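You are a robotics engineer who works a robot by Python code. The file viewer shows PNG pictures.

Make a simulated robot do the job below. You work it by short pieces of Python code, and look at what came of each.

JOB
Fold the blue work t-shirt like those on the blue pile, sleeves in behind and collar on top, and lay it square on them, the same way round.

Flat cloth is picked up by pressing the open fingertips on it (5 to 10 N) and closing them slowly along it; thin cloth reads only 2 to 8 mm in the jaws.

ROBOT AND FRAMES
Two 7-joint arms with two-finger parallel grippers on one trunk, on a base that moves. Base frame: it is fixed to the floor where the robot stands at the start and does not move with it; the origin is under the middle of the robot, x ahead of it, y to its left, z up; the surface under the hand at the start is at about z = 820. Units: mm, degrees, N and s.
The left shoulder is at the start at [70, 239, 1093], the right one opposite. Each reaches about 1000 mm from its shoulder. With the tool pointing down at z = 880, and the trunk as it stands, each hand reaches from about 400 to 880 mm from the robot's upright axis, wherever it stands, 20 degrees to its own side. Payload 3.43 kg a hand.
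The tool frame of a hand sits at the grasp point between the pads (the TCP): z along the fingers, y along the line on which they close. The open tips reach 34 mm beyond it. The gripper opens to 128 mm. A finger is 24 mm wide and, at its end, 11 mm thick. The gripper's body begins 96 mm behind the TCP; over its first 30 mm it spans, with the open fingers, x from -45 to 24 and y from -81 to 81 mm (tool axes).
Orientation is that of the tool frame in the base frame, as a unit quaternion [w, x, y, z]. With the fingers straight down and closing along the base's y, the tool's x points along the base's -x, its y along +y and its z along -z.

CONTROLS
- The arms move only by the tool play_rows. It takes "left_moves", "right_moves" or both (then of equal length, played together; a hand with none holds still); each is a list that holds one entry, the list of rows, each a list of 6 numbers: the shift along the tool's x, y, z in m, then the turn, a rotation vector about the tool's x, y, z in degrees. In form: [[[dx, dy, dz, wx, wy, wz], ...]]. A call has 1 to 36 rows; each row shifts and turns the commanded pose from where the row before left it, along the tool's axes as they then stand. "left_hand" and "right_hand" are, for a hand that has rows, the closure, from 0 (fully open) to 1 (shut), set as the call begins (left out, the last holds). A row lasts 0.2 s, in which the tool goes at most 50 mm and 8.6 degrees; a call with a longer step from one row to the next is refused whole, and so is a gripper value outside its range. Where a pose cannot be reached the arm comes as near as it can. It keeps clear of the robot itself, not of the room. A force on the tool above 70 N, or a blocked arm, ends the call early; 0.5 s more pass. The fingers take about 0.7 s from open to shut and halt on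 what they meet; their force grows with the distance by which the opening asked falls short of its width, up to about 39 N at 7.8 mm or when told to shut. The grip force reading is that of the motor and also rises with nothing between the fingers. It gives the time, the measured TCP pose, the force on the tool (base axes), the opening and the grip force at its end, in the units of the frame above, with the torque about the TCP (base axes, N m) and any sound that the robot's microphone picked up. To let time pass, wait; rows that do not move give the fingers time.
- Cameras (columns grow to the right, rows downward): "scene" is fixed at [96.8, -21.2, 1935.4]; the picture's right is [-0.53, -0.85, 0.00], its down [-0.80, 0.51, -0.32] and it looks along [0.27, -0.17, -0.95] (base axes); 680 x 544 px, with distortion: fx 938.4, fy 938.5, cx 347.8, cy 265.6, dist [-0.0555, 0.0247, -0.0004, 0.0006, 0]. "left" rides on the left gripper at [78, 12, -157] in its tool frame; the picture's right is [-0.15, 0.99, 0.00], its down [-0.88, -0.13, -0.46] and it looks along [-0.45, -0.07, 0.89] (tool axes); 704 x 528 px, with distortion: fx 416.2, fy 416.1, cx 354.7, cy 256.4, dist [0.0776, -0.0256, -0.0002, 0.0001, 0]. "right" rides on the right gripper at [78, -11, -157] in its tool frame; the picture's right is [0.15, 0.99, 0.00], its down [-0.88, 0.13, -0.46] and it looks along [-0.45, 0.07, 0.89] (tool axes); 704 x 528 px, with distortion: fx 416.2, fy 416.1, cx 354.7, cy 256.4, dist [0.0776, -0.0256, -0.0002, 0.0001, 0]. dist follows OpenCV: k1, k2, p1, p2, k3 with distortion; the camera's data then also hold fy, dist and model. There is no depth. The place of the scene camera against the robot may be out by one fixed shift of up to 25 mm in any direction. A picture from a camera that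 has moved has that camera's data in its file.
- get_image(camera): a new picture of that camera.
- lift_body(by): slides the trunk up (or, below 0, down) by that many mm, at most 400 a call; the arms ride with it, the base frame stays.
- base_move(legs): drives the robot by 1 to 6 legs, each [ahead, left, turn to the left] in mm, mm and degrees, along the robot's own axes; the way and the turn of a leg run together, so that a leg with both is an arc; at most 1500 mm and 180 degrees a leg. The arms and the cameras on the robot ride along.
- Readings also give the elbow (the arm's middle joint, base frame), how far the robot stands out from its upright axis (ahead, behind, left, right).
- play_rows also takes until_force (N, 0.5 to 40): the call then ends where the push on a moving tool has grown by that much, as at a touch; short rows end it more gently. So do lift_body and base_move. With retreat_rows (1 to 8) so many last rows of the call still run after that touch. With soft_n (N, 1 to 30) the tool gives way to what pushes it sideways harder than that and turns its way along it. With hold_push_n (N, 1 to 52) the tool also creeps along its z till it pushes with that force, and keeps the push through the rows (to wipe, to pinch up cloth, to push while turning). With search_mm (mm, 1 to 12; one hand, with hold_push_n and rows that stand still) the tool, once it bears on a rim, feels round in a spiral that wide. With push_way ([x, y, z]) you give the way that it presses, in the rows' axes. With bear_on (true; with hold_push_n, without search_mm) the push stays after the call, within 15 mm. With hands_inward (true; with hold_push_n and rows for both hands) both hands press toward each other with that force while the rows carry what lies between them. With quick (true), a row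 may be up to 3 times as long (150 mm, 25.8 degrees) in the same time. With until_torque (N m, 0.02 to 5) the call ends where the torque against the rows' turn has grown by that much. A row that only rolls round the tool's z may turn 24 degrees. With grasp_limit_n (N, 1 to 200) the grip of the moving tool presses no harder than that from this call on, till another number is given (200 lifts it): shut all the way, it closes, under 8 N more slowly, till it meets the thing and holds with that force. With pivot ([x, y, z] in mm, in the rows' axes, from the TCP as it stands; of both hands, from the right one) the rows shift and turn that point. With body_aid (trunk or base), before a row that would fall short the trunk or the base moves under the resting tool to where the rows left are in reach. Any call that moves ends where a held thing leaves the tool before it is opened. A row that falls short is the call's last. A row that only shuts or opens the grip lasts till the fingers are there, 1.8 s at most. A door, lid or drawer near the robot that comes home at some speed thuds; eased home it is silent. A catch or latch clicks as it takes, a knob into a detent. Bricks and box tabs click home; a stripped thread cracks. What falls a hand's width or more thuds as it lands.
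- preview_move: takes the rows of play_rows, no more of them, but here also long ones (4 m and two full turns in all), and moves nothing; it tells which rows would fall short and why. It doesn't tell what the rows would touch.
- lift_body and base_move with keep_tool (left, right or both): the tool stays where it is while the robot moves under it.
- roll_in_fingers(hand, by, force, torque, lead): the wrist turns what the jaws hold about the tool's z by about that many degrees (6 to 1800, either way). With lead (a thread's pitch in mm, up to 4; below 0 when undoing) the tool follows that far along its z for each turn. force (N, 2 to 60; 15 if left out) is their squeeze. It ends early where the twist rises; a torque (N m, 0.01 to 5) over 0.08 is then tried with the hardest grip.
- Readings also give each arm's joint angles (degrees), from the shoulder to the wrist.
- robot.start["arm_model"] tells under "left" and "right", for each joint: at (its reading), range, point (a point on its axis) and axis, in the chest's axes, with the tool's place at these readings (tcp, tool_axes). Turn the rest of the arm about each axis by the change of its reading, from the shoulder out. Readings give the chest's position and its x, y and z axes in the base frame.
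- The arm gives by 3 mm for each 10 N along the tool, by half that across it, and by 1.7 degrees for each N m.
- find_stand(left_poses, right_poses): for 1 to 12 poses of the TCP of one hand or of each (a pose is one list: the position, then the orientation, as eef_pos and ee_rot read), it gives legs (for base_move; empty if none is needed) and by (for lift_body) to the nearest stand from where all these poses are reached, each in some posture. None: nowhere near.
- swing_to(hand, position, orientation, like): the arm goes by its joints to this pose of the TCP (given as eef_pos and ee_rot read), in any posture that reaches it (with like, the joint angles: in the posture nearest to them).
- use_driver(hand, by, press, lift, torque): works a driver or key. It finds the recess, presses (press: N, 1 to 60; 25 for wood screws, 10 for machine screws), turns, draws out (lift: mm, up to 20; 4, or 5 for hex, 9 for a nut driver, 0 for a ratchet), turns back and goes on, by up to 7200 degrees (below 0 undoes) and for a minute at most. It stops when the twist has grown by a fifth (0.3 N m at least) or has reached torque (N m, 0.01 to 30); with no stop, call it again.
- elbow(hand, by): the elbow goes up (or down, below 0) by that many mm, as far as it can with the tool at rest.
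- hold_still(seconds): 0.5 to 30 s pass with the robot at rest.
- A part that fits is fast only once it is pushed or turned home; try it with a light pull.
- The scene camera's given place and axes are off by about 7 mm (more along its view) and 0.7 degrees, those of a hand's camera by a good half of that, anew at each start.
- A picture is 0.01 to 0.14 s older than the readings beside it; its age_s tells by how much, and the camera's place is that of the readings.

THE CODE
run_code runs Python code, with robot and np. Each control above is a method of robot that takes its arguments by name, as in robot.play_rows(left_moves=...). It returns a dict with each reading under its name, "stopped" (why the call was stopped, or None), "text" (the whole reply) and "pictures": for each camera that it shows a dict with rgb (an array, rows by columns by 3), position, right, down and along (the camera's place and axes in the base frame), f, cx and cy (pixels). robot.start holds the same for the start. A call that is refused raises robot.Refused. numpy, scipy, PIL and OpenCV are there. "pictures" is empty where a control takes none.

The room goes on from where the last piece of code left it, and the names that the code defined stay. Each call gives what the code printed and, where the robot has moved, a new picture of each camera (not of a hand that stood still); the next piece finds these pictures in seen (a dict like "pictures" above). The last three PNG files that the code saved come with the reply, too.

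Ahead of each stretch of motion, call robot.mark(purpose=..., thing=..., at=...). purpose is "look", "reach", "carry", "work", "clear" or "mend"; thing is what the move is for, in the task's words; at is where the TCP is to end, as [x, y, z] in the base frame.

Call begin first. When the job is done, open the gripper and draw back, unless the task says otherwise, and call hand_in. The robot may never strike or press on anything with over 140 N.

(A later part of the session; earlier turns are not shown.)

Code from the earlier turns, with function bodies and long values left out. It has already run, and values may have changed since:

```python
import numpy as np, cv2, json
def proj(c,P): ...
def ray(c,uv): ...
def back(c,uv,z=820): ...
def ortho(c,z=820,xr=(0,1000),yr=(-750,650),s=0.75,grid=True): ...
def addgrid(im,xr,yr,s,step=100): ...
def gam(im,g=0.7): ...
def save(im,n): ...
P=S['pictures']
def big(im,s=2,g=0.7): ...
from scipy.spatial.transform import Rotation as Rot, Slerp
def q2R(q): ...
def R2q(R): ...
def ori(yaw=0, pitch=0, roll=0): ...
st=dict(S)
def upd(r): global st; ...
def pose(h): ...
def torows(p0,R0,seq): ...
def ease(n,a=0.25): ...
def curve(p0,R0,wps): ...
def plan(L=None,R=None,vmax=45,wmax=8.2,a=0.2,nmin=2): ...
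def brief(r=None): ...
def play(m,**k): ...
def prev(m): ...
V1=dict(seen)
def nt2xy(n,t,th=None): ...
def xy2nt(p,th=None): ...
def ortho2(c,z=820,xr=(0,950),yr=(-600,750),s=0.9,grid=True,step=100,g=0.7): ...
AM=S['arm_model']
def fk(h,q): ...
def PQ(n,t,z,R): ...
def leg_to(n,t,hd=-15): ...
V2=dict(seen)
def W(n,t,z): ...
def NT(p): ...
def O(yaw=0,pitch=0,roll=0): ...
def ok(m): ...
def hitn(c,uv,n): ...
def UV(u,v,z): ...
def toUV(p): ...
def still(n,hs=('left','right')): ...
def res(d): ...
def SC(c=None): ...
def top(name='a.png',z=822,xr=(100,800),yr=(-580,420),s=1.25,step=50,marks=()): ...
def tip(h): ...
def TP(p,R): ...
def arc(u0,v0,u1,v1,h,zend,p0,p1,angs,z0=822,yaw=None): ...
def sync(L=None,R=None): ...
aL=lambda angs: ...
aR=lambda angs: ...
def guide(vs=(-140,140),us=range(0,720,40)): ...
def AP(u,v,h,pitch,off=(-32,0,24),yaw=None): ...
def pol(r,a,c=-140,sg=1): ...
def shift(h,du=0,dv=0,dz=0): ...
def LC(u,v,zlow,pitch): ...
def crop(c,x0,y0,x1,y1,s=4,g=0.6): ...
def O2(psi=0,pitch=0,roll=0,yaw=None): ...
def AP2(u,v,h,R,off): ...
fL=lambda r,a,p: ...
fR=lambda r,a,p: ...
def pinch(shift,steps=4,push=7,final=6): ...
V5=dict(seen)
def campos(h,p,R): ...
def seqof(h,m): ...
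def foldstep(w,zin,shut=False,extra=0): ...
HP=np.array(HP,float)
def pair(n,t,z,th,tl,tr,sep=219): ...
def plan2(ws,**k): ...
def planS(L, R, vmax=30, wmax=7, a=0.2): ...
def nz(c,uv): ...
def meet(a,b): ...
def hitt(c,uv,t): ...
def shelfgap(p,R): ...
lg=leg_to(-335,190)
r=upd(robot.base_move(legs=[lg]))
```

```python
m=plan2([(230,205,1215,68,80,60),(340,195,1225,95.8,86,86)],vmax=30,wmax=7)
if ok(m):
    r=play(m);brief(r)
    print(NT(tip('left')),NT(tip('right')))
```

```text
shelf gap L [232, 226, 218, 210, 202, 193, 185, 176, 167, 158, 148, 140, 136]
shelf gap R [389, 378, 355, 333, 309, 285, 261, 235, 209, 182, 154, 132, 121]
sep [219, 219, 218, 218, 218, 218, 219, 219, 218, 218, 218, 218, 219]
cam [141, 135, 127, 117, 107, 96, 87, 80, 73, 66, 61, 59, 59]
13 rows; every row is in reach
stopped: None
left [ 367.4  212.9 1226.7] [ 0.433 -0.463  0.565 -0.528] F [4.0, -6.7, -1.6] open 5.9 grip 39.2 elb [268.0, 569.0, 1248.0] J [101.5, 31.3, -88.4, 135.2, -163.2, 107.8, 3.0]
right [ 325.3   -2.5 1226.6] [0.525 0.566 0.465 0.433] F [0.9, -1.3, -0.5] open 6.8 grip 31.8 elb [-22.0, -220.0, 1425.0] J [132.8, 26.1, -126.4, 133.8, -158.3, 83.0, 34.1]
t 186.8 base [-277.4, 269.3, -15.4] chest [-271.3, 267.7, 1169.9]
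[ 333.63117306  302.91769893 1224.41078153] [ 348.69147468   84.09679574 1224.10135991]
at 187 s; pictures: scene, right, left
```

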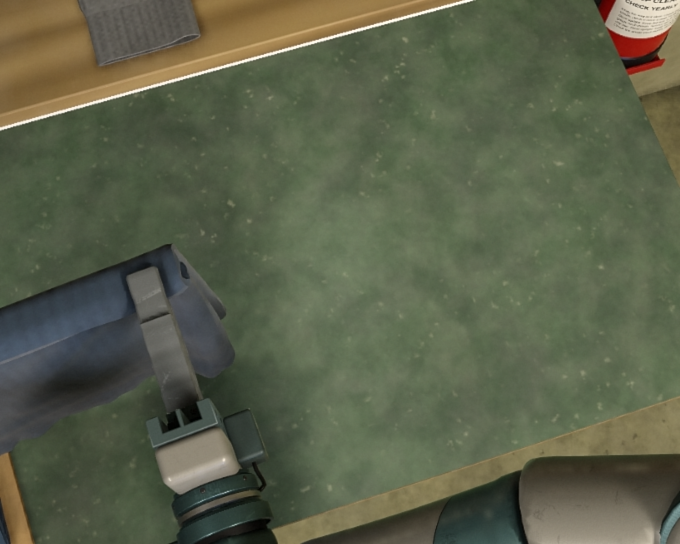

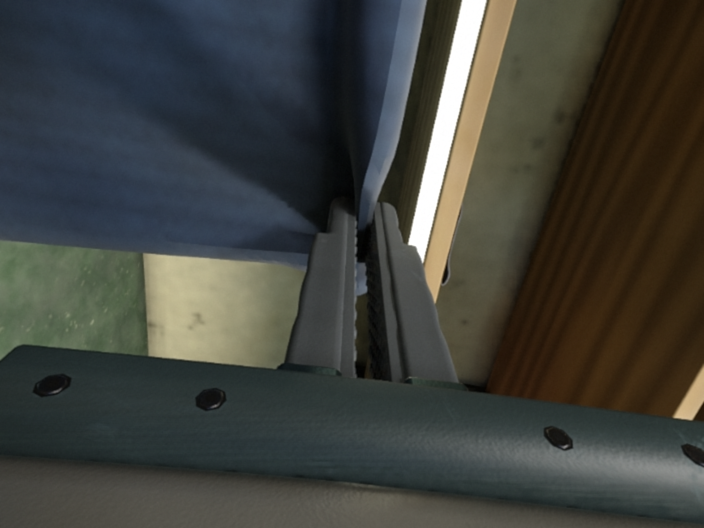

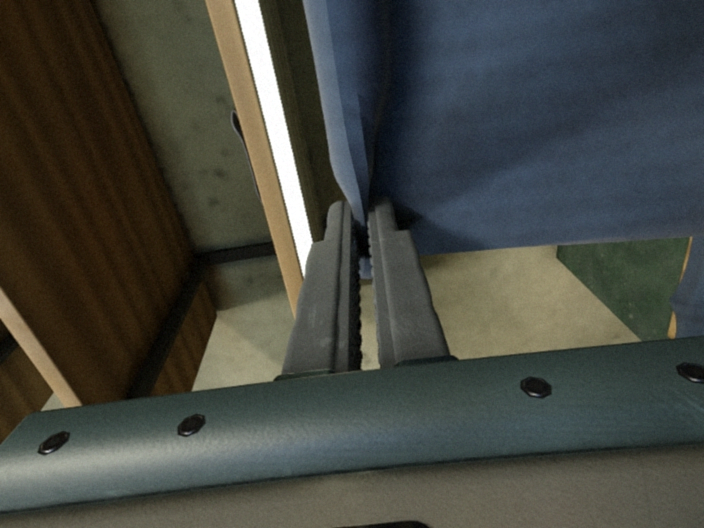

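```python
V8=dict(seen)
save(crop(seen['scene'],0,220,300,500,4.5,0.55),'a.png')
cs=SC()
print(NT(cs['position']))
for uv in[(236,352),(228,374),(226,316),(100,408),(20,435)]:
    print(uv,[np.round(NT(back(cs,[uv],z))[0,:2]).tolist() for z in(870,900,930)])
print('fold corner',NT(back(cs,[(171,245)],1225)),NT(back(cs,[(182,258)],1220)))
save(big(seen['left']['rgb'],2,0.5),'b.png')
```

```text
[ 7.73704014e+01 -3.11627942e-01  1.92751996e+03]
(236, 352) [[357.0, 48.0], [349.0, 47.0], [341.0, 45.0]]
(228, 374) [[335.0, 64.0], [327.0, 62.0], [320.0, 60.0]]
(226, 316) [[402.0, 48.0], [393.0, 47.0], [384.0, 45.0]]
(100, 408) [[340.0, 213.0], [332.0, 207.0], [325.0, 201.0]]
(20, 435) [[336.0, 307.0], [329.0, 299.0], [322.0, 290.0]]
fold corner [[ 362.97756985   58.69209948 1225.        ]] [[ 351.62649283   53.31882012 1220.        ]]
at 187 s; pictures: a.png, b.png
```

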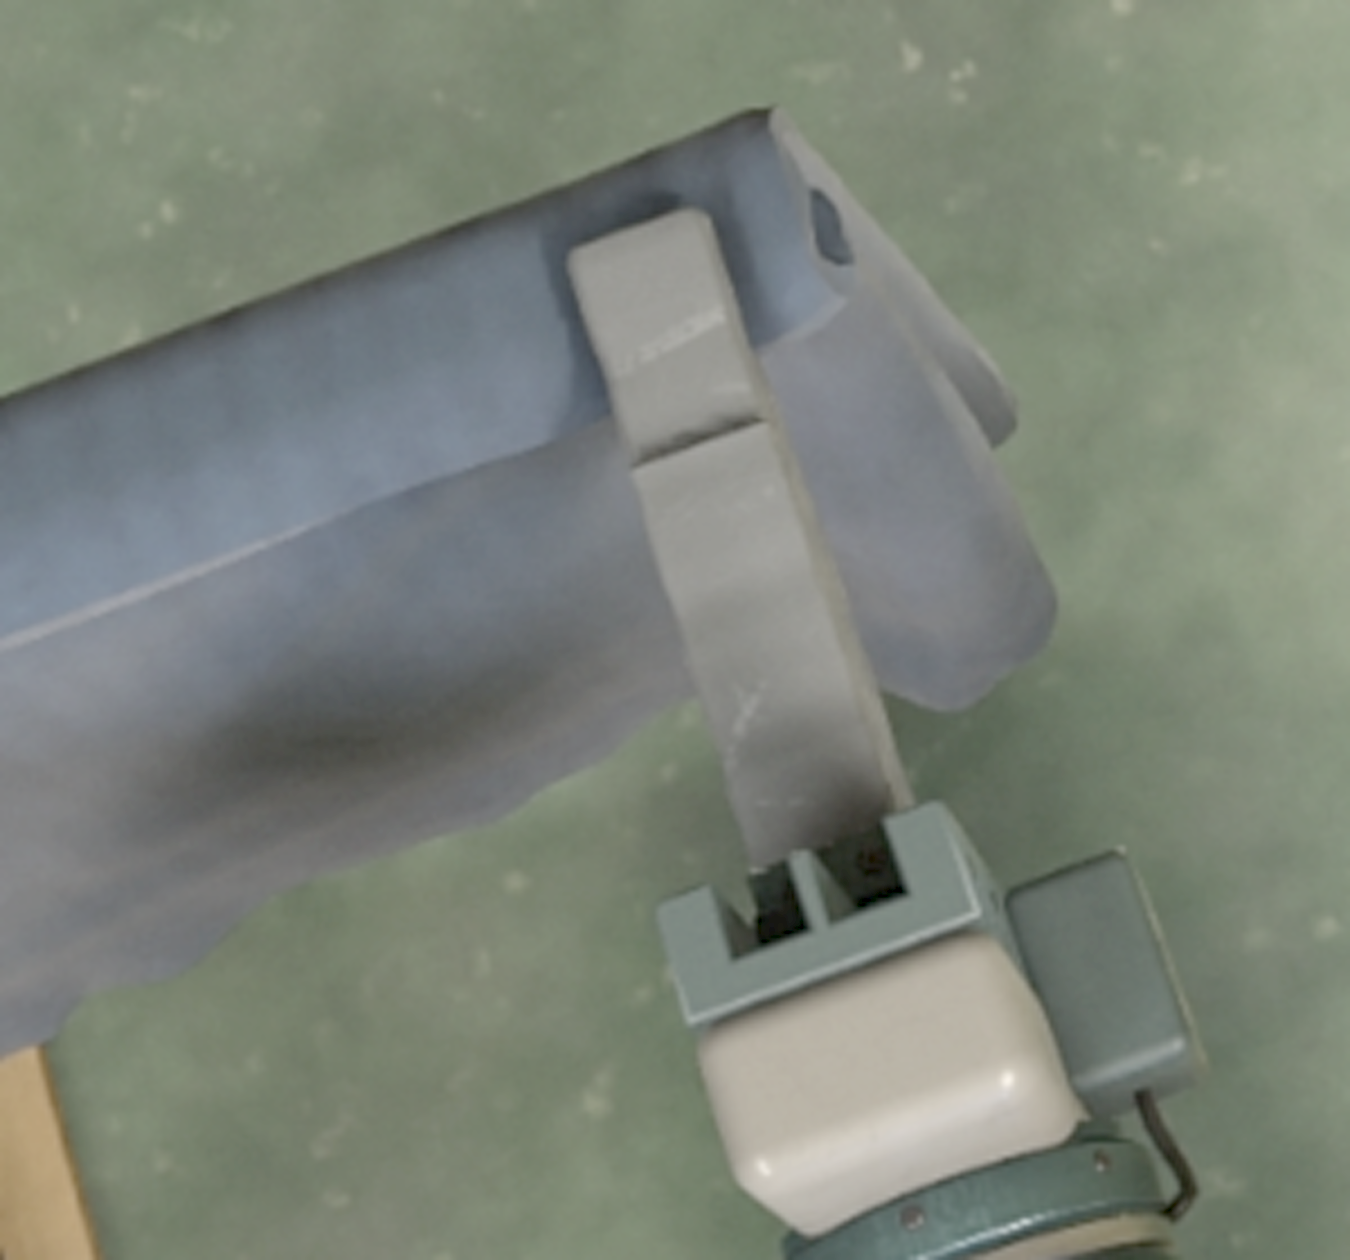

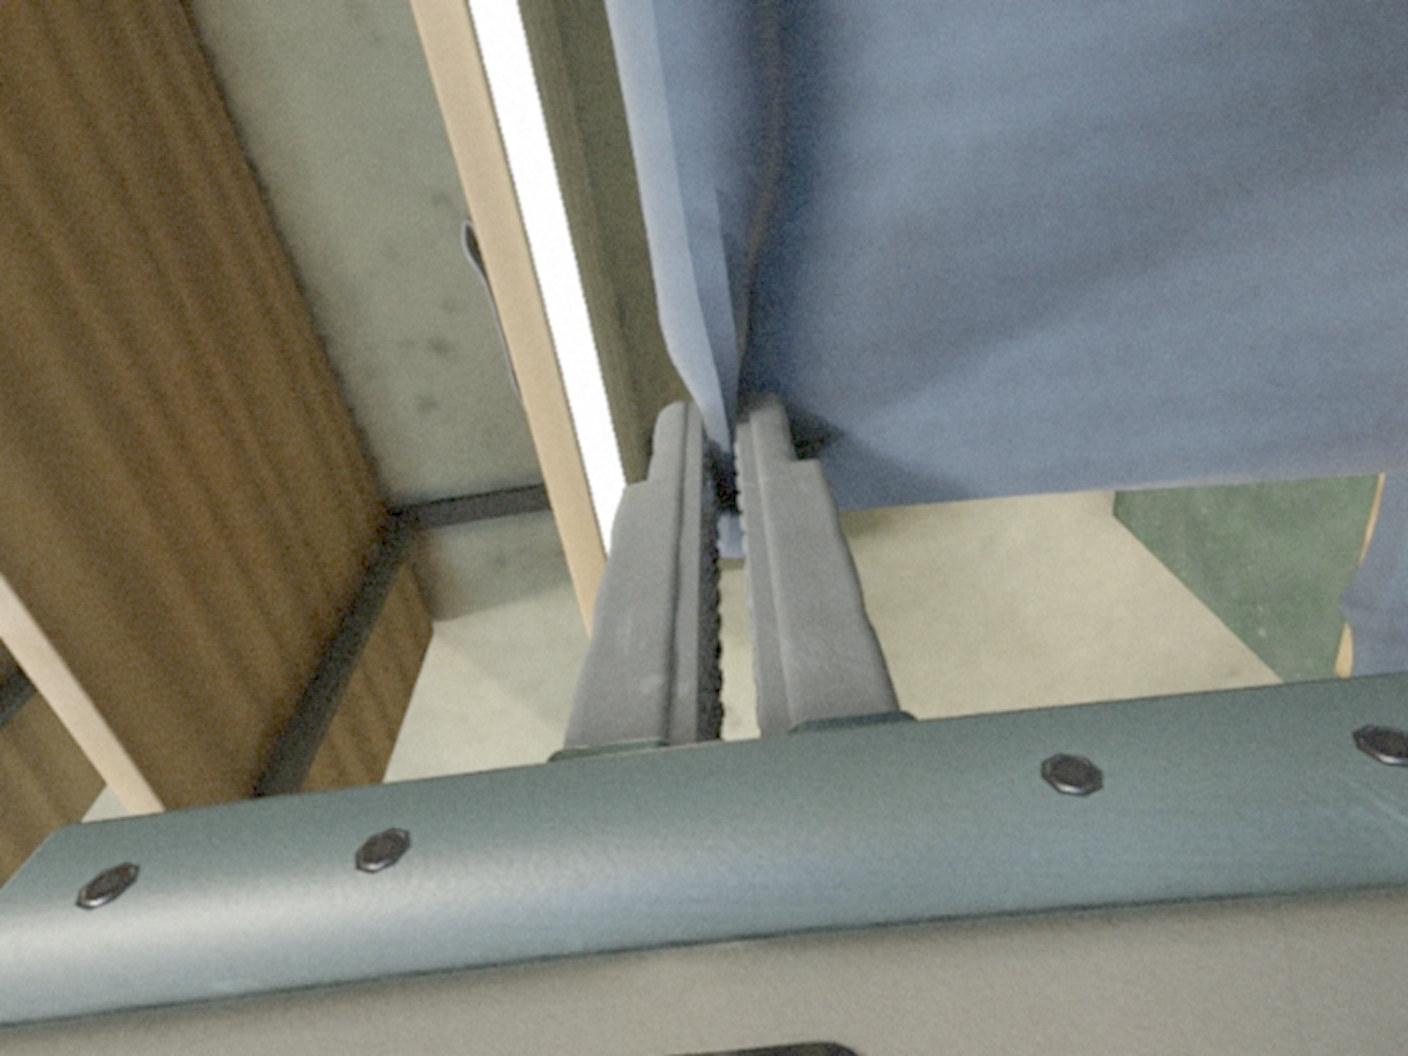

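```python
lg=leg_to(-335,492);print(lg)
r=upd(robot.base_move(legs=[lg]));brief(r)
print(NT(tip('left')),NT(tip('right')))
```

```text
[1.5877650373581318, 303.6805872460524, 0.40000000000000036]
stopped: None
left [ 447.7  508.6 1226.5] [ 0.434 -0.467  0.563 -0.526] F [4.0, -6.7, -1.9] open 5.9 grip 38.6 elb [345.0, 864.0, 1248.0] J [101.5, 31.3, -88.4, 135.1, -163.3, 107.7, 3.0]
right [ 407.   293.2 1227. ] [0.525 0.564 0.465 0.435] F [1.0, -0.9, -0.5] open 6.8 grip 31.7 elb [63.0, 73.0, 1425.0] J [132.7, 25.8, -126.3, 133.8, -158.2, 83.6, 34.3]
t 193.6 base [-196.7, 559.8, -14.5] chest [-192.0, 557.7, 1169.9]
[ 334.63504691  609.62777803 1224.11933026] [ 351.07491093  391.00256918 1224.63602627]
at 194 s; pictures: scene, right, left
```

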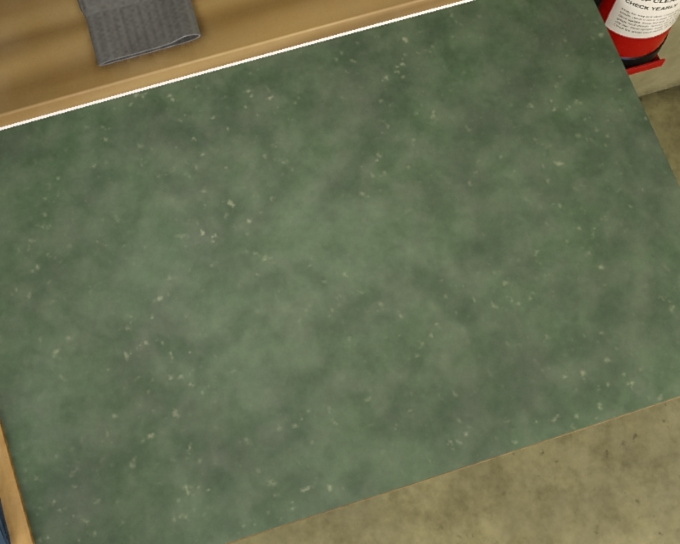

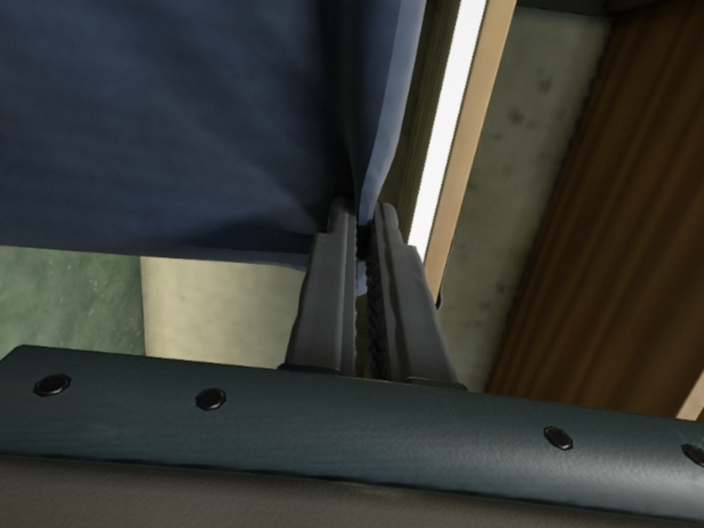

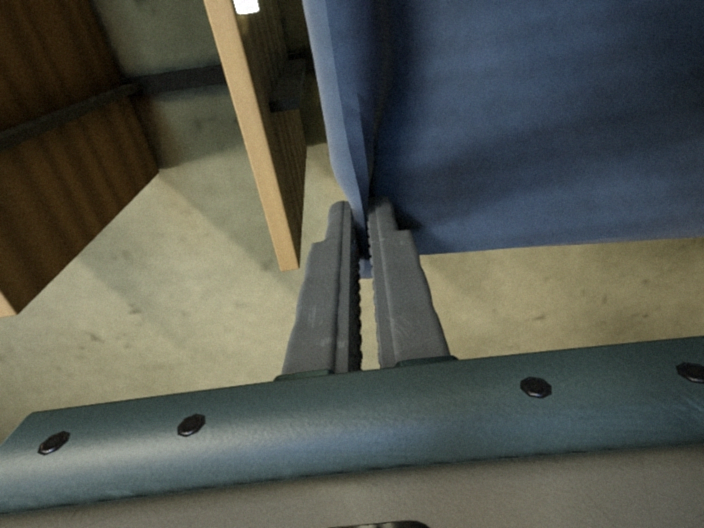

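```python
c=seen['left'];print(NT(c['position']))
print('shelf end',hitn(c,[[298,268],[280,270]],475));print('strip end',hitn(c,[[258,12],[238,14]],478))
for n in(500,540,580): print('bracket',n,np.round(hitn(c,[[301,108],[298,90],[273,111]],n)).tolist())
PC=np.array([372.,498.]);PA=3.8
def onaxis(n,lat=0): return n,PC[1]+np.tan(np.radians(PA))*(n-PC[0])+lat
def wp(n,z,tau,lat=0): return (*onaxis(n,lat),z,92+PA,tau,tau)
HP=np.vstack([HP,[(x,y,z) for x in(-12,12) for y in(-21,21) for z in(-20,-40)]])
m=plan2([wp(430,1214,88),wp(556,1208,88)],vmax=24);ok(m)
m=plan2([wp(430,1214,88),wp(556,1208,88),wp(545,1180,88),wp(470,1100,86),wp(380,1015,84),wp(290,935,82),wp(222,888,78)],vmax=40);ok(m)
```

```text
[ 149.19978808  516.51558857 1225.4       ]
shelf end [[ 475.          714.6382785  1279.59308821]
 [ 475.          713.64576    1295.99300107]]
strip end [[ 478.          516.22344609 1263.34861212]
 [ 478.          515.6351653  1276.49684034]]
bracket 500 [[500.0, 583.0, 1250.0], [500.0, 570.0, 1249.0], [500.0, 582.0, 1272.0]]
bracket 540 [[540.0, 591.0, 1252.0], [540.0, 576.0, 1252.0], [540.0, 589.0, 1277.0]]
bracket 580 [[580.0, 598.0, 1255.0], [580.0, 582.0, 1255.0], [580.0, 597.0, 1283.0]]
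shelf gap L [126, 108, 86, 66, 47, 33, 30, 30, 24, 22, 19]
shelf gap R [110, 92, 72, 53, 36, 29, 30, 25, 24, 19, 19]
sep [219, 219, 219, 219, 218, 218, 218, 218, 218, 218, 219]
cam [59, 58, 58, 58, 59, 58, 58, 58, 58, 58, 59]
11 rows; right hand would fall short: row 10 (row 10: joint 3, 5 at its end (1 is at the shoulder); short by 10.0 mm and 1.0 degrees; another posture of the arm reaches the last pose; with body_aid the robot looks for a place from which the rows are in reach)
shelf gap L [127, 114, 96, 73, 47, 28, 26, 22, 19, 51, 76, 102, 129, 152, 177, 203, 230, 258, 286, 315, 343, 372, 395, 413, 426, 433]
shelf gap R [111, 99, 81, 59, 36, 28, 21, 16, 19, 43, 62, 89, 118, 146, 174, 199, 225, 252, 280, 308, 336, 364, 388, 405, 418, 425]
sep [219, 219, 219, 219, 218, 218, 218, 218, 219, 219, 219, 219, 219, 219, 219, 219, 219, 218, 218, 219, 218, 218, 218, 218, 219, 218]
cam [59, 58, 58, 58, 59, 58, 58, 59, 59, 59, 59, 59, 59, 59, 59, 59, 59, 59, 59, 59, 59, 59, 59, 59, 59, 59]
26 rows; left hand would fall short: row 17, 23, 24, 25 (row 17: joint 3, 5 at its end (1 is at the shoulder); short by 21.0 mm and 1.0 degrees; another posture of the arm reaches the last pose; with body_aid the robot looks for a place from which the rows are in reach)
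right hand would fall short: row 8, 10, 13, 16, 20 (row 8: joint 3, 5 at its end (1 is at the shoulder); short by 18.0 mm and 1.0 degrees; another posture of the arm reaches the last pose; with body_aid the robot looks for a place from which the rows are in reach)
at 195 s; pictures: scene
```

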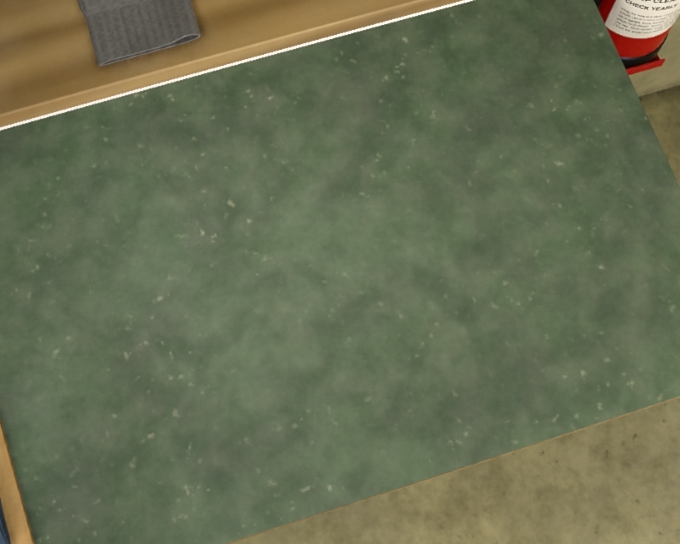

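```python
brief()
print(st.keys())
for c in ['left','right','scene']:
    r=robot.get_image(camera=c)
    p=r['pictures'][c]
    from PIL import Image
    Image.fromarray(p['rgb']).save(f'{c}.png')
print(HP.min(0),HP.max(0),HP.shape)
```

```text
left [ 447.7  508.6 1226.5] [ 0.434 -0.467  0.563 -0.526] F [4.0, -6.7, -1.9] open 5.9 grip 38.6 elb [345.0, 864.0, 1248.0] J [101.5, 31.3, -88.4, 135.1, -163.3, 107.7, 3.0]
right [ 407.   293.2 1227. ] [0.525 0.564 0.465 0.435] F [1.0, -0.9, -0.5] open 6.8 grip 31.7 elb [63.0, 73.0, 1425.0] J [132.7, 25.8, -126.3, 133.8, -158.2, 83.6, 34.3]
t 193.6 base [-196.7, 559.8, -14.5] chest [-192.0, 557.7, 1169.9]
dict_keys(['stopped', 'text', 'time', 'left_eef_pos', 'left_ee_rot', 'left_ft_force', 'left_wrist_torque', 'left_opening', 'left_grip_force', 'left_joint angles', 'left_elbow', 'right_eef_pos', 'right_ee_rot', 'right_ft_force', 'right_wrist_torque', 'right_opening', 'right_grip_force', 'right_joint angles', 'right_elbow', 'trunk travel left (down, up)', 'robot x, y, heading', 'stands out', 'chest position', 'chest axes', 'pictures', 'arm_model', "left joints allow a turn about the tool's z of", "right joints allow a turn about the tool's z of", 'left_mean force', 'right_mean force', 'right_still pressing with'])
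[ -65.  -81. -294.] [97. 81. 34.] (70, 3)
at 195 s; pictures: left.png, right.png, scene.png
```

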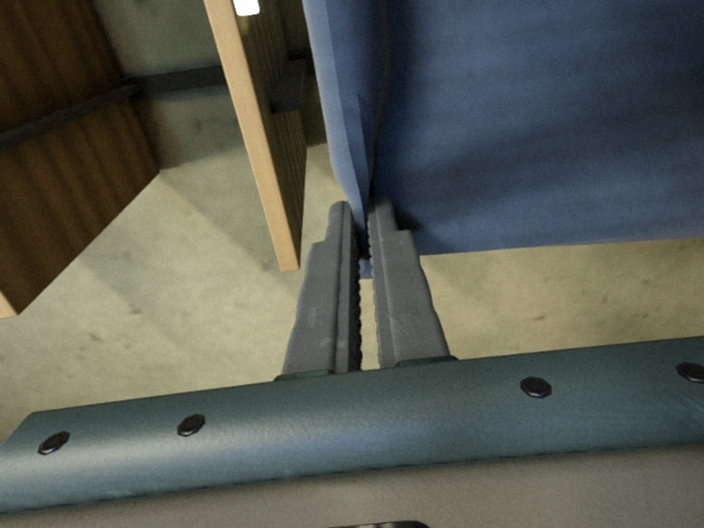

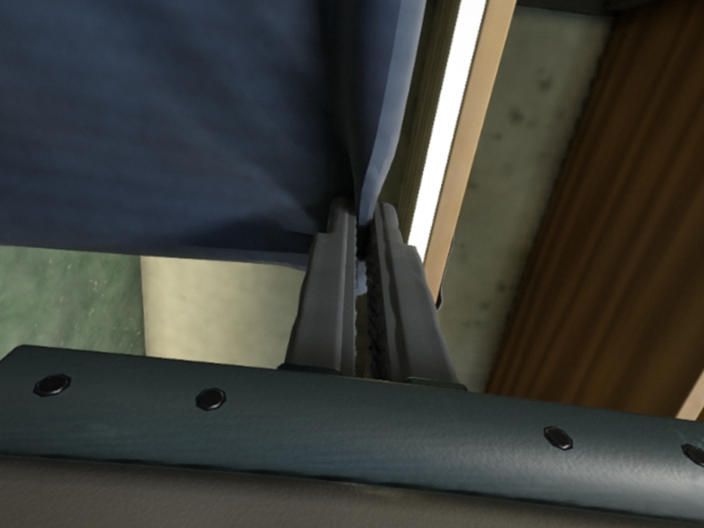

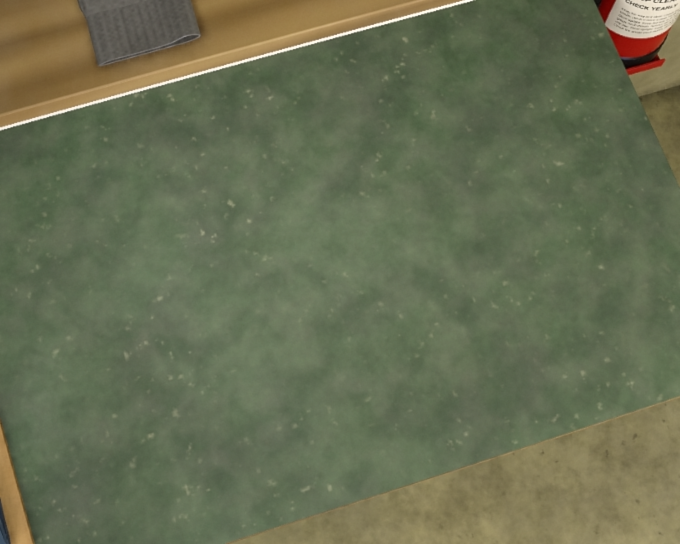

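```python
print(st['stands out'],st['trunk travel left (down, up)'],st['chest axes'])
def mk(ws,**k):
    ps=[pair(*w) for w in ws];return planS([p[0] for p in ps],[p[1] for p in ps],**k)
def gaps(m):
    return [int(min(shelfgap(*a) for a in seqof(h,m))) for h in('left','right')]
for name,ws in {
 'in88':[wp(430,1214,88),wp(550,1208,88)],
 'in80':[wp(430,1212,82),wp(550,1200,80)],
 'in75':[wp(430,1205,78),wp(550,1190,75)],
 }.items():
    m=mk(ws,vmax=25);print(name,gaps(m));ok(m)
```

```text
[690.0, 300.0, 500.0, 480.0] [-650.0, 290.0] [[0.9667, -0.2559, -0.0041], [0.2559, 0.9667, -0.0009], [0.0042, -0.0002, 1.0]]
in88 [21, 19]
10 rows; right hand would fall short: row 9 (row 9: joint 3, 5 at its end (1 is at the shoulder); short by 22.0 mm and 1.0 degrees; another posture of the arm reaches the last pose; with body_aid the robot looks for a place from which the rows are in reach)
in80 [16, 15]
10 rows; every row is in reach
in75 [19, 15]
10 rows; every row is in reach
at 195 s; pictures: scene
```

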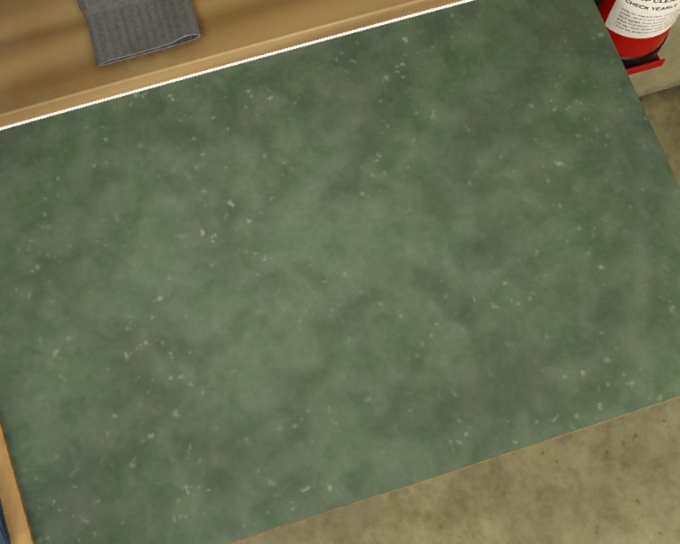

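```python
for name,ws in {
 'A':[wp(430,1214,82),wp(552,1201,80),wp(540,1175,78),wp(470,1100,74),wp(380,1015,70),wp(290,935,66),wp(222,888,62)],
 'B':[wp(430,1214,82),wp(552,1201,80),wp(540,1175,78),wp(470,1100,76),wp(380,1015,74),wp(290,935,72),wp(222,888,70)],
 'C':[wp(430,1214,82),wp(552,1201,80),wp(540,1175,76),wp(470,1100,68),wp(380,1015,62),wp(290,935,58),wp(222,888,55)],
 }.items():
    m=mk(ws,vmax=32);print(name,gaps(m));ok(m)
```

```text
A [14, 10]
32 rows; right hand would fall short: row 30 (row 30: joint 3, 5 at its end (1 is at the shoulder); short by 14.0 mm and 1.0 degrees; another posture of the arm reaches the last pose; with body_aid the robot looks for a place from which the rows are in reach)
B [14, 10]
32 rows; right hand would fall short: row 22, 25, 29 (row 22: joint 3, 5 at its end (1 is at the shoulder); short by 25.0 mm and 1.0 degrees; another posture of the arm reaches the last pose; with body_aid the robot looks for a place from which the rows are in reach)
C [14, 10]
32 rows; every row is in reach
at 195 s; pictures: scene
```

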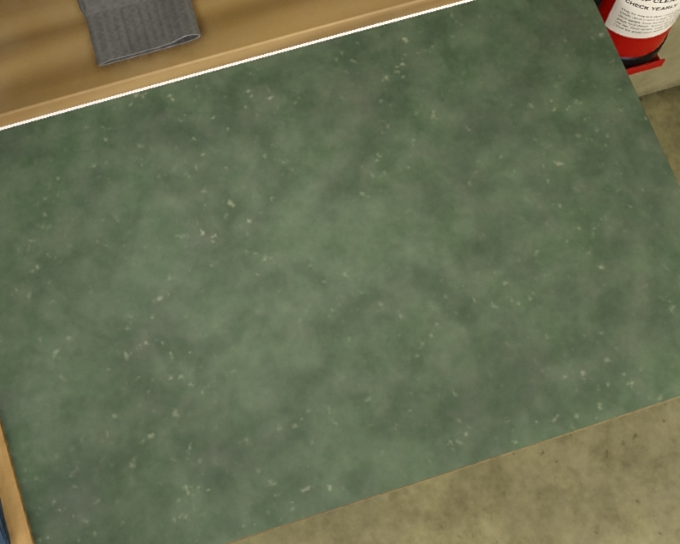

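```python
for tau in (76,80,83,86,88):
    print(tau,[[int(shelfgap(*p)) for p in pair(*wp(n,z,tau))] for n,z in ((540,1200),(548,1200),(548,1205),(556,1200))])
from scipy.optimize import least_squares
def chestT():
    return np.array(st['chest position']),np.array(st['chest axes']).T
def ik(h,p,R,q0,w=0.02,fix=None,dz=0):
    c,C=chestT();c=c+np.array([0,0,dz]);pc=C.T@(np.array(p)-c);Rc=C.T@R.as_matrix()
    rg=np.array(AM[h]['range']);q0=np.clip(q0,rg[:,0]+.01,rg[:,1]-.01)
    def res(q):
        a,B,_=fk(h,q);r=np.r_[a-pc,200*Rot.from_matrix(B.T@Rc).as_rotvec(),w*(q-q0)]
        if fix is not None: r=np.r_[r,0.3*(_[3][2]+c[2]-fix)]
        return r
    s=least_squares(res,q0,bounds=(rg[:,0],rg[:,1]));a,B,pts=fk(h,s.x)
    return s.x,np.linalg.norm(a-pc),np.degrees(Rot.from_matrix(B.T@Rc).magnitude()),C@pts[3]+c
for lab,ps in (('now',(pose('left'),pose('right'))),('in',pair(*wp(550,1203,85))),('end',pair(*wp(222,888,72)))):
  for h,(p,R) in zip(('left','right'),ps):
    q=np.array(st[h+'_joint angles'])
    for ez in (1400,1300,1200,1100,1000,900):
        x,e,a,el=ik(h,p,R,q,fix=ez)
        print(lab,h,ez,np.round(x),round(e,1),round(a,1),np.round(NT(el)))
```

```text
76 [[15, 10], [10, 10], [6, 5], [10, 10]]
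80 [[21, 15], [17, 15], [12, 10], [15, 15]]
83 [[25, 20], [21, 19], [17, 14], [19, 19]]
86 [[30, 24], [26, 24], [21, 19], [24, 24]]
88 [[33, 27], [29, 27], [24, 22], [27, 27]]
now left 1400 [ 127.   25. -118.  134. -153.   96.   30.] 0.0 0.0 [  63.  890. 1398.]
now left 1300 [ 110.   31.  -99.  134. -159.  104.   12.] 0.0 0.0 [  99.  922. 1298.]
now left 1200 [  96.   31.  -81.  134. -164.  109.   -4.] 1.1 1.5 [ 118.  923. 1211.]
now left 1100 [  85.   29.  -65.  134. -164.  110.  -16.] 4.2 5.5 [ 124.  915. 1151.]
now left 1000 [  76.   27.  -52.  135. -164.  109.  -29.] 8.4 9.4 [ 122.  902. 1093.]
now left 900 [  67.   23.  -38.  136. -164.  106.  -41.] 13.9 13.4 [ 114.  882. 1033.]
now right 1400 [ 128.   29. -121.  133. -159.   85.   29.] 0.0 0.0 [  55.   72. 1399.]
now right 1300 [ 111.   34. -101.  133. -162.   91.   11.] 0.0 0.0 [  88.   38. 1299.]
now right 1200 [  94.   35.  -80.  133. -164.   96.   -6.] 1.3 1.3 [ 108.   36. 1205.]
now right 1100 [  81.   31.  -61.  133. -164.   98.  -22.] 4.0 4.3 [ 116.   54. 1125.]
now right 1000 [  69.   26.  -44.  133. -164.   99.  -37.] 7.4 7.6 [ 115.   84. 1052.]
now right 900 [  59.   19.  -30.  134. -164.   97.  -53.] 11.8 10.8 [105. 126. 986.]
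in left 1400 [ 126.   15. -137.   98. -157.   62.   36.] 0.0 0.0 [  88.  825. 1398.]
in left 1300 [ 111.   26. -111.   98. -163.   70.   13.] 0.0 0.0 [ 114.  890. 1298.]
in left 1200 [  97.   28.  -90.   97. -164.   73.   -5.] 1.7 2.9 [ 126.  905. 1220.]
in left 1100 [  86.   28.  -71.   97. -164.   74.  -21.] 3.9 6.7 [ 129.  903. 1154.]
in left 1000 [  76.   25.  -54.   98. -164.   73.  -37.] 7.3 10.6 [ 127.  890. 1091.]
in left 900 [  66.   20.  -37.   99. -164.   71.  -54.] 12.1 14.5 [ 120.  861. 1026.]
in right 1400 [ 126.   14. -139.   95. -162.   54.   39.] 0.0 0.0 [  92.  168. 1399.]
in right 1300 [ 110.   25. -112.   95. -164.   60.   13.] 0.2 0.3 [ 118.  100. 1299.]
in right 1200 [  96.   28.  -88.   94. -164.   64.   -9.] 1.8 2.7 [ 131.   84. 1211.]
in right 1100 [  82.   26.  -66.   94. -164.   66.  -28.] 3.8 5.6 [ 135.   94. 1131.]
in right 1000 [  71.   21.  -46.   94. -164.   66.  -47.] 6.5 8.8 [ 132.  122. 1058.]
in right 900 [  61.   13.  -28.   95. -164.   64.  -66.] 10.6 12.0 [121. 169. 995.]
end left 1400 [ 109.   -6. -147.  141. -148.  106.   77.] 18.3 6.0 [ 147.  669. 1278.]
end left 1300 [ 103.   -3. -147.  141. -154.  112.   74.] 8.7 2.9 [ 158.  691. 1240.]
end left 1200 [ 100.   -0. -147.  140. -160.  115.   70.] 3.4 1.6 [ 163.  713. 1216.]
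end left 1100 [  94.   10. -137.  140. -164.  115.   55.] 8.6 4.8 [ 163.  781. 1178.]
end left 1000 [  88.   17. -124.  139. -164.  115.   41.] 10.6 9.6 [ 152.  832. 1133.]
end left 900 [  78.   24. -107.  140. -164.  115.   24.] 11.3 15.2 [ 128.  879. 1073.]
end right 1400 [ 106.    6. -147.  142. -164.  104.   64.] 19.0 6.4 [ 157.  229. 1264.]
end right 1300 [ 103.    4. -147.  141. -164.  109.   64.] 11.7 5.3 [ 161.  238. 1241.]
end right 1200 [ 100.    3. -147.  140. -164.  113.   65.] 7.7 5.3 [ 165.  247. 1219.]
end right 1100 [  98.    3. -147.  139. -164.  115.   65.] 9.9 5.9 [ 166.  251. 1206.]
end right 1000 [  89.   17. -125.  140. -164.  115.   39.] 12.5 12.5 [ 154.  151. 1143.]
end right 900 [  57.   37.  -75.  143. -164.  102.  -10.] 23.1 20.7 [ 47.  21. 981.]
at 195 s; pictures: none, as the robot has not moved
```

```python
def margin(h,p,R,dz=0,dn=0):
    q=np.array(st[h+'_joint angles']);rg=np.array(AM[h]['range']);best=None
    p=np.array(p)-np.r_[nt2xy(dn,0)-nt2xy(0,0),0]
    for ez in np.arange(350,-150,-40)+st['chest position'][2]+dz:
        x,e,a,el=ik(h,p,R,q,fix=ez,dz=dz)
        mg=np.min(np.minimum(x-rg[:,0],rg[:,1]-x))-e-a
        if best is None or mg>best[0]: best=(mg,x,el)
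    return best
for dz in (0,-100,-200,-300):
  for dn in (0,-60):
    out=[]
    for w in (wp(550,1203,85),wp(380,1015,76),wp(222,888,72),wp(222,888,62)):
        out.append([ (int(margin(h,*ps,dz,dn)[0])) for h,ps in zip(('left','right'),pair(*w))])
    print(dz,dn,out)
```

```text
0 0 [[6, 1], [2, -4], [-5, -13], [1, -3]]
0 -60 [[6, 2], [1, -5], [0, -14], [5, -3]]
-100 0 [[14, 12], [12, 5], [-19, -29], [-17, -24]]
-100 -60 [[17, 14], [10, 4], [4, -2], [4, 4]]
-200 0 [[26, 26], [18, 17], [-30, -41], [-16, -21]]
-200 -60 [[26, 28], [20, 16], [1, 0], [4, 4]]
-300 0 [[34, 38], [25, 26], [-15, -22], [1, 0]]
-300 -60 [[32, 34], [31, 29], [4, 3], [9, 8]]
at 195 s; pictures: none, as the robot has not moved
```

```python
WIN=[wp(440,1218,84),wp(510,1210,83),wp(556,1200,82)]
WLAY=[wp(546,1174,77),wp(470,1098,68),wp(380,1012,62),wp(290,933,58),wp(222,888,55)]
m=plan2(WIN+WLAY,vmax=30);ok(m)
m=plan2(WIN,vmax=22);ok(m)
```

```text
shelf gap L [128, 117, 102, 82, 59, 37, 26, 27, 20, 17, 35, 47, 63, 82, 102, 124, 147, 170, 193, 217, 241, 266, 291, 315, 338, 356, 371, 381, 387]
shelf gap R [112, 101, 86, 68, 46, 27, 26, 22, 17, 16, 22, 32, 48, 68, 88, 111, 134, 157, 180, 204, 229, 254, 279, 303, 326, 345, 359, 369, 375]
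sep [219, 219, 219, 219, 219, 218, 218, 218, 219, 219, 219, 219, 219, 219, 219, 218, 219, 219, 219, 219, 219, 219, 219, 219, 219, 219, 219, 219, 219]
cam [59, 58, 58, 58, 58, 59, 59, 59, 59, 59, 59, 59, 59, 59, 59, 59, 59, 59, 59, 59, 59, 59, 59, 59, 59, 59, 59, 59, 59]
29 rows; every row is in reach
shelf gap L [127, 110, 90, 70, 51, 34, 26, 28, 24, 22, 18, 18]
shelf gap R [110, 95, 75, 56, 38, 26, 26, 24, 18, 16, 16, 18]
sep [219, 219, 219, 219, 219, 218, 218, 218, 219, 219, 219, 219]
cam [59, 58, 58, 58, 58, 59, 59, 59, 59, 59, 59, 59]
12 rows; every row is in reach
at 195 s; pictures: scene
```

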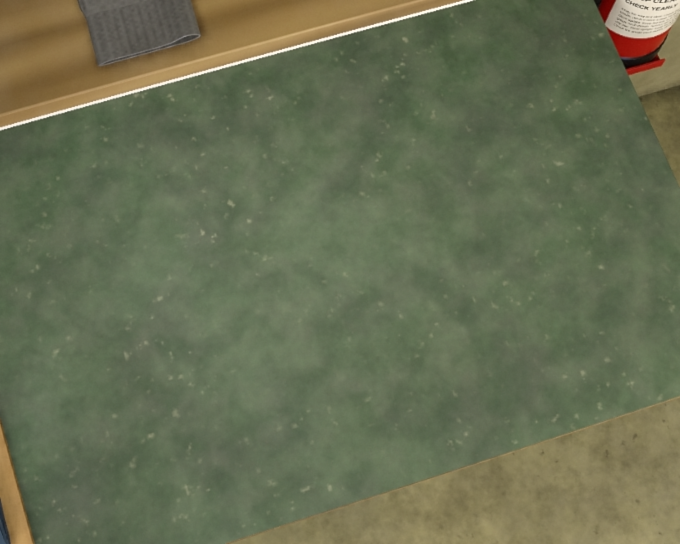

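```python
robot.mark(purpose='carry',thing='blue work t-shirt onto the blue pile',at=[float(x) for x in pair(*WLAY[-1])[1][0]])
r=play(m);brief(r);print(NT(tip('left')),NT(tip('right')))
```

```text
stopped: None
left [ 657.2  461.6 1204.7] [ 0.416 -0.479  0.582 -0.508] F [4.3, -6.4, -1.7] open 5.9 grip 39.5 elb [349.0, 839.0, 1249.0] J [102.2, 27.9, -97.0, 97.0, -162.3, 71.6, 0.3]
right [ 615.   247.  1204.4] [0.509 0.583 0.476 0.418] F [0.4, -1.6, -0.5] open 6.8 grip 31.6 elb [133.0, 93.0, 1353.0] J [118.9, 20.6, -124.1, 93.8, -158.8, 55.7, 22.1]
t 198.6 base [-196.7, 559.8, -14.5] chest [-191.1, 556.6, 1169.8]
[ 548.94147682  618.18117568 1200.03713605] [ 563.74835058  399.88746755 1199.89077749]
at 199 s; pictures: scene, right, left
```

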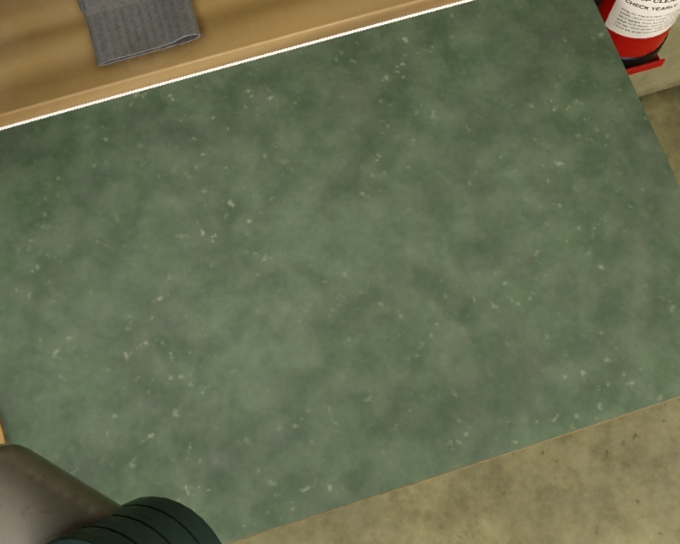

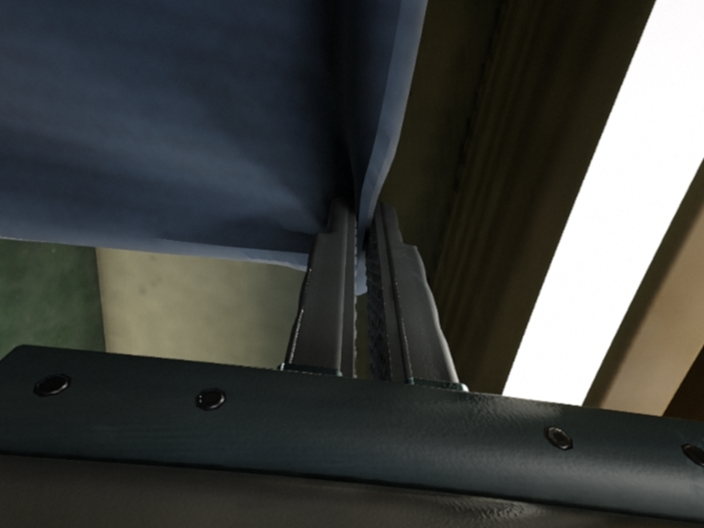

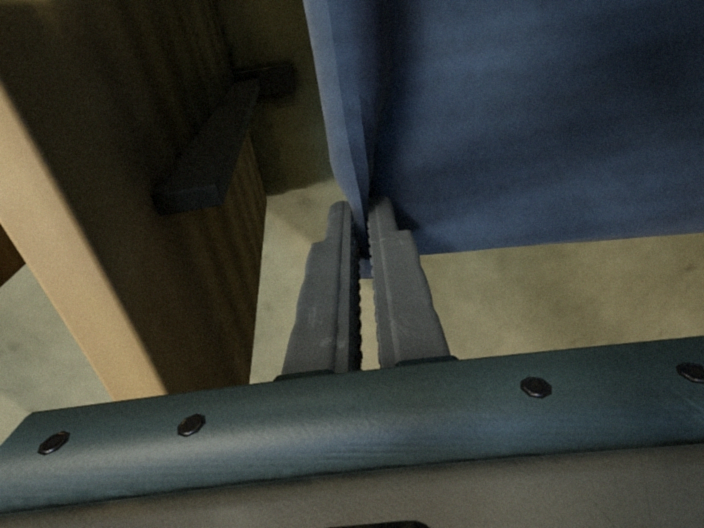

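```python
m=plan2([wp(547,1174,78),wp(470,1098,68),wp(380,1012,62),wp(285,930,58)],vmax=22)
if ok(m):
    r=play(m);brief(r);print(NT(tip('left')),NT(tip('right')))
```

```text
shelf gap L [23, 32, 40, 49, 61, 75, 91, 106, 123, 141, 159, 177, 195, 213, 232, 251, 271, 290, 304, 314, 319]
shelf gap R [22, 22, 25, 34, 46, 61, 77, 93, 110, 128, 146, 164, 182, 201, 220, 239, 259, 278, 292, 302, 307]
sep [218, 218, 219, 219, 219, 219, 219, 219, 219, 219, 218, 219, 219, 219, 219, 219, 219, 219, 219, 219, 219]
cam [58, 58, 59, 59, 59, 59, 59, 59, 59, 59, 59, 59, 59, 59, 59, 59, 59, 59, 59, 59, 59]
21 rows; every row is in reach
stopped: None
left [395.5 515.4 948.7] [ 0.308 -0.555  0.676 -0.374] F [3.3, -5.2, -0.4] open 5.9 grip 38.8 elb [356.0, 842.0, 1157.0] J [89.3, 28.4, -108.7, 136.7, -157.4, 102.6, 23.5]
right [350.8 298.4 950.5] [0.373 0.675 0.559 0.305] F [1.2, -0.5, 0.0] open 6.8 grip 31.8 elb [144.0, 56.0, 1266.0] J [106.6, 25.0, -128.9, 136.4, -157.7, 85.0, 35.3]
t 204.8 base [-196.7, 559.8, -14.5] chest [-192.2, 556.7, 1171.6]
[277.38643839 602.14078842 930.66645531] [290.25606814 380.97976577 932.28236858]
at 205 s; pictures: scene, right, left
```

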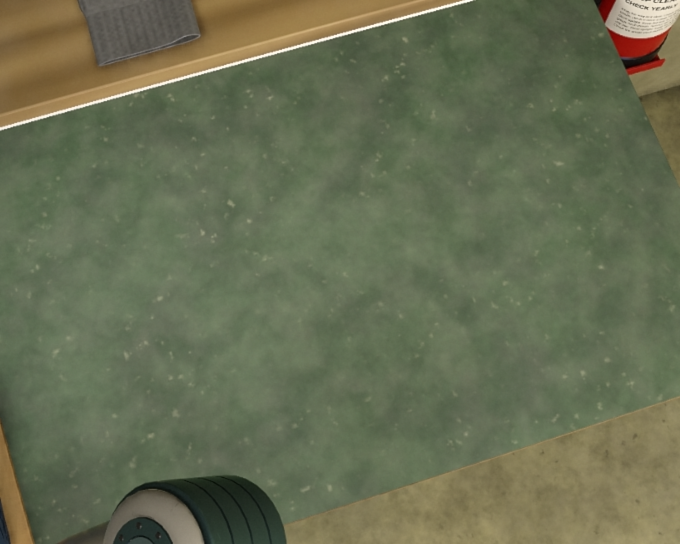

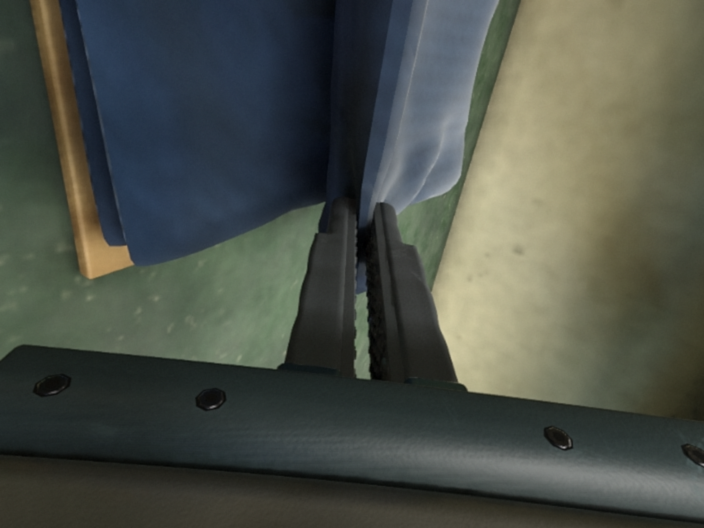

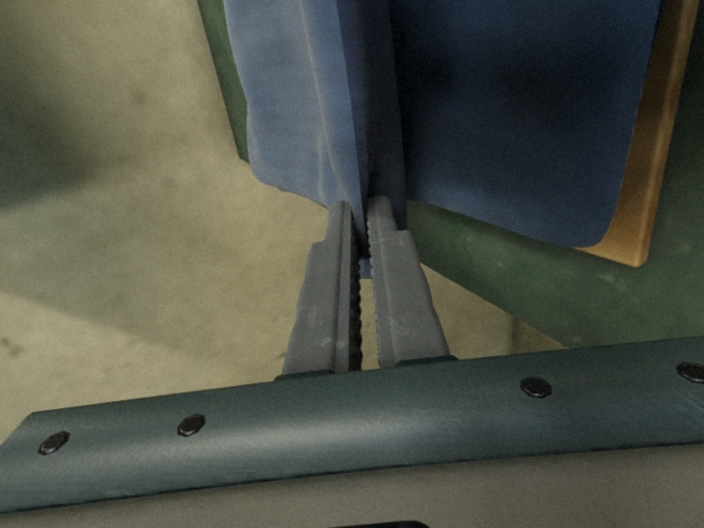

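```python
V9={k:dict(v) for k,v in seen.items()}
a=ortho2(V9['left'],869,(130,680),(280,730),1.5,step=50,g=0.6)
b=ortho2(V9['right'],869,(130,680),(280,730),1.5,step=50,g=0.6)
save(np.hstack([a,b]),'a.png')
a=cv2.resize(gam(np.rot90(V9['left']['rgb'],-1).copy(),0.6),None,fx=1.4,fy=1.4);b=cv2.resize(gam(np.rot90(V9['right']['rgb'],1).copy(),0.6),None,fx=1.4,fy=1.4)
save(np.hstack([a,b]),'b.png')
```

```text
at 205 s; pictures: a.png, b.png
```

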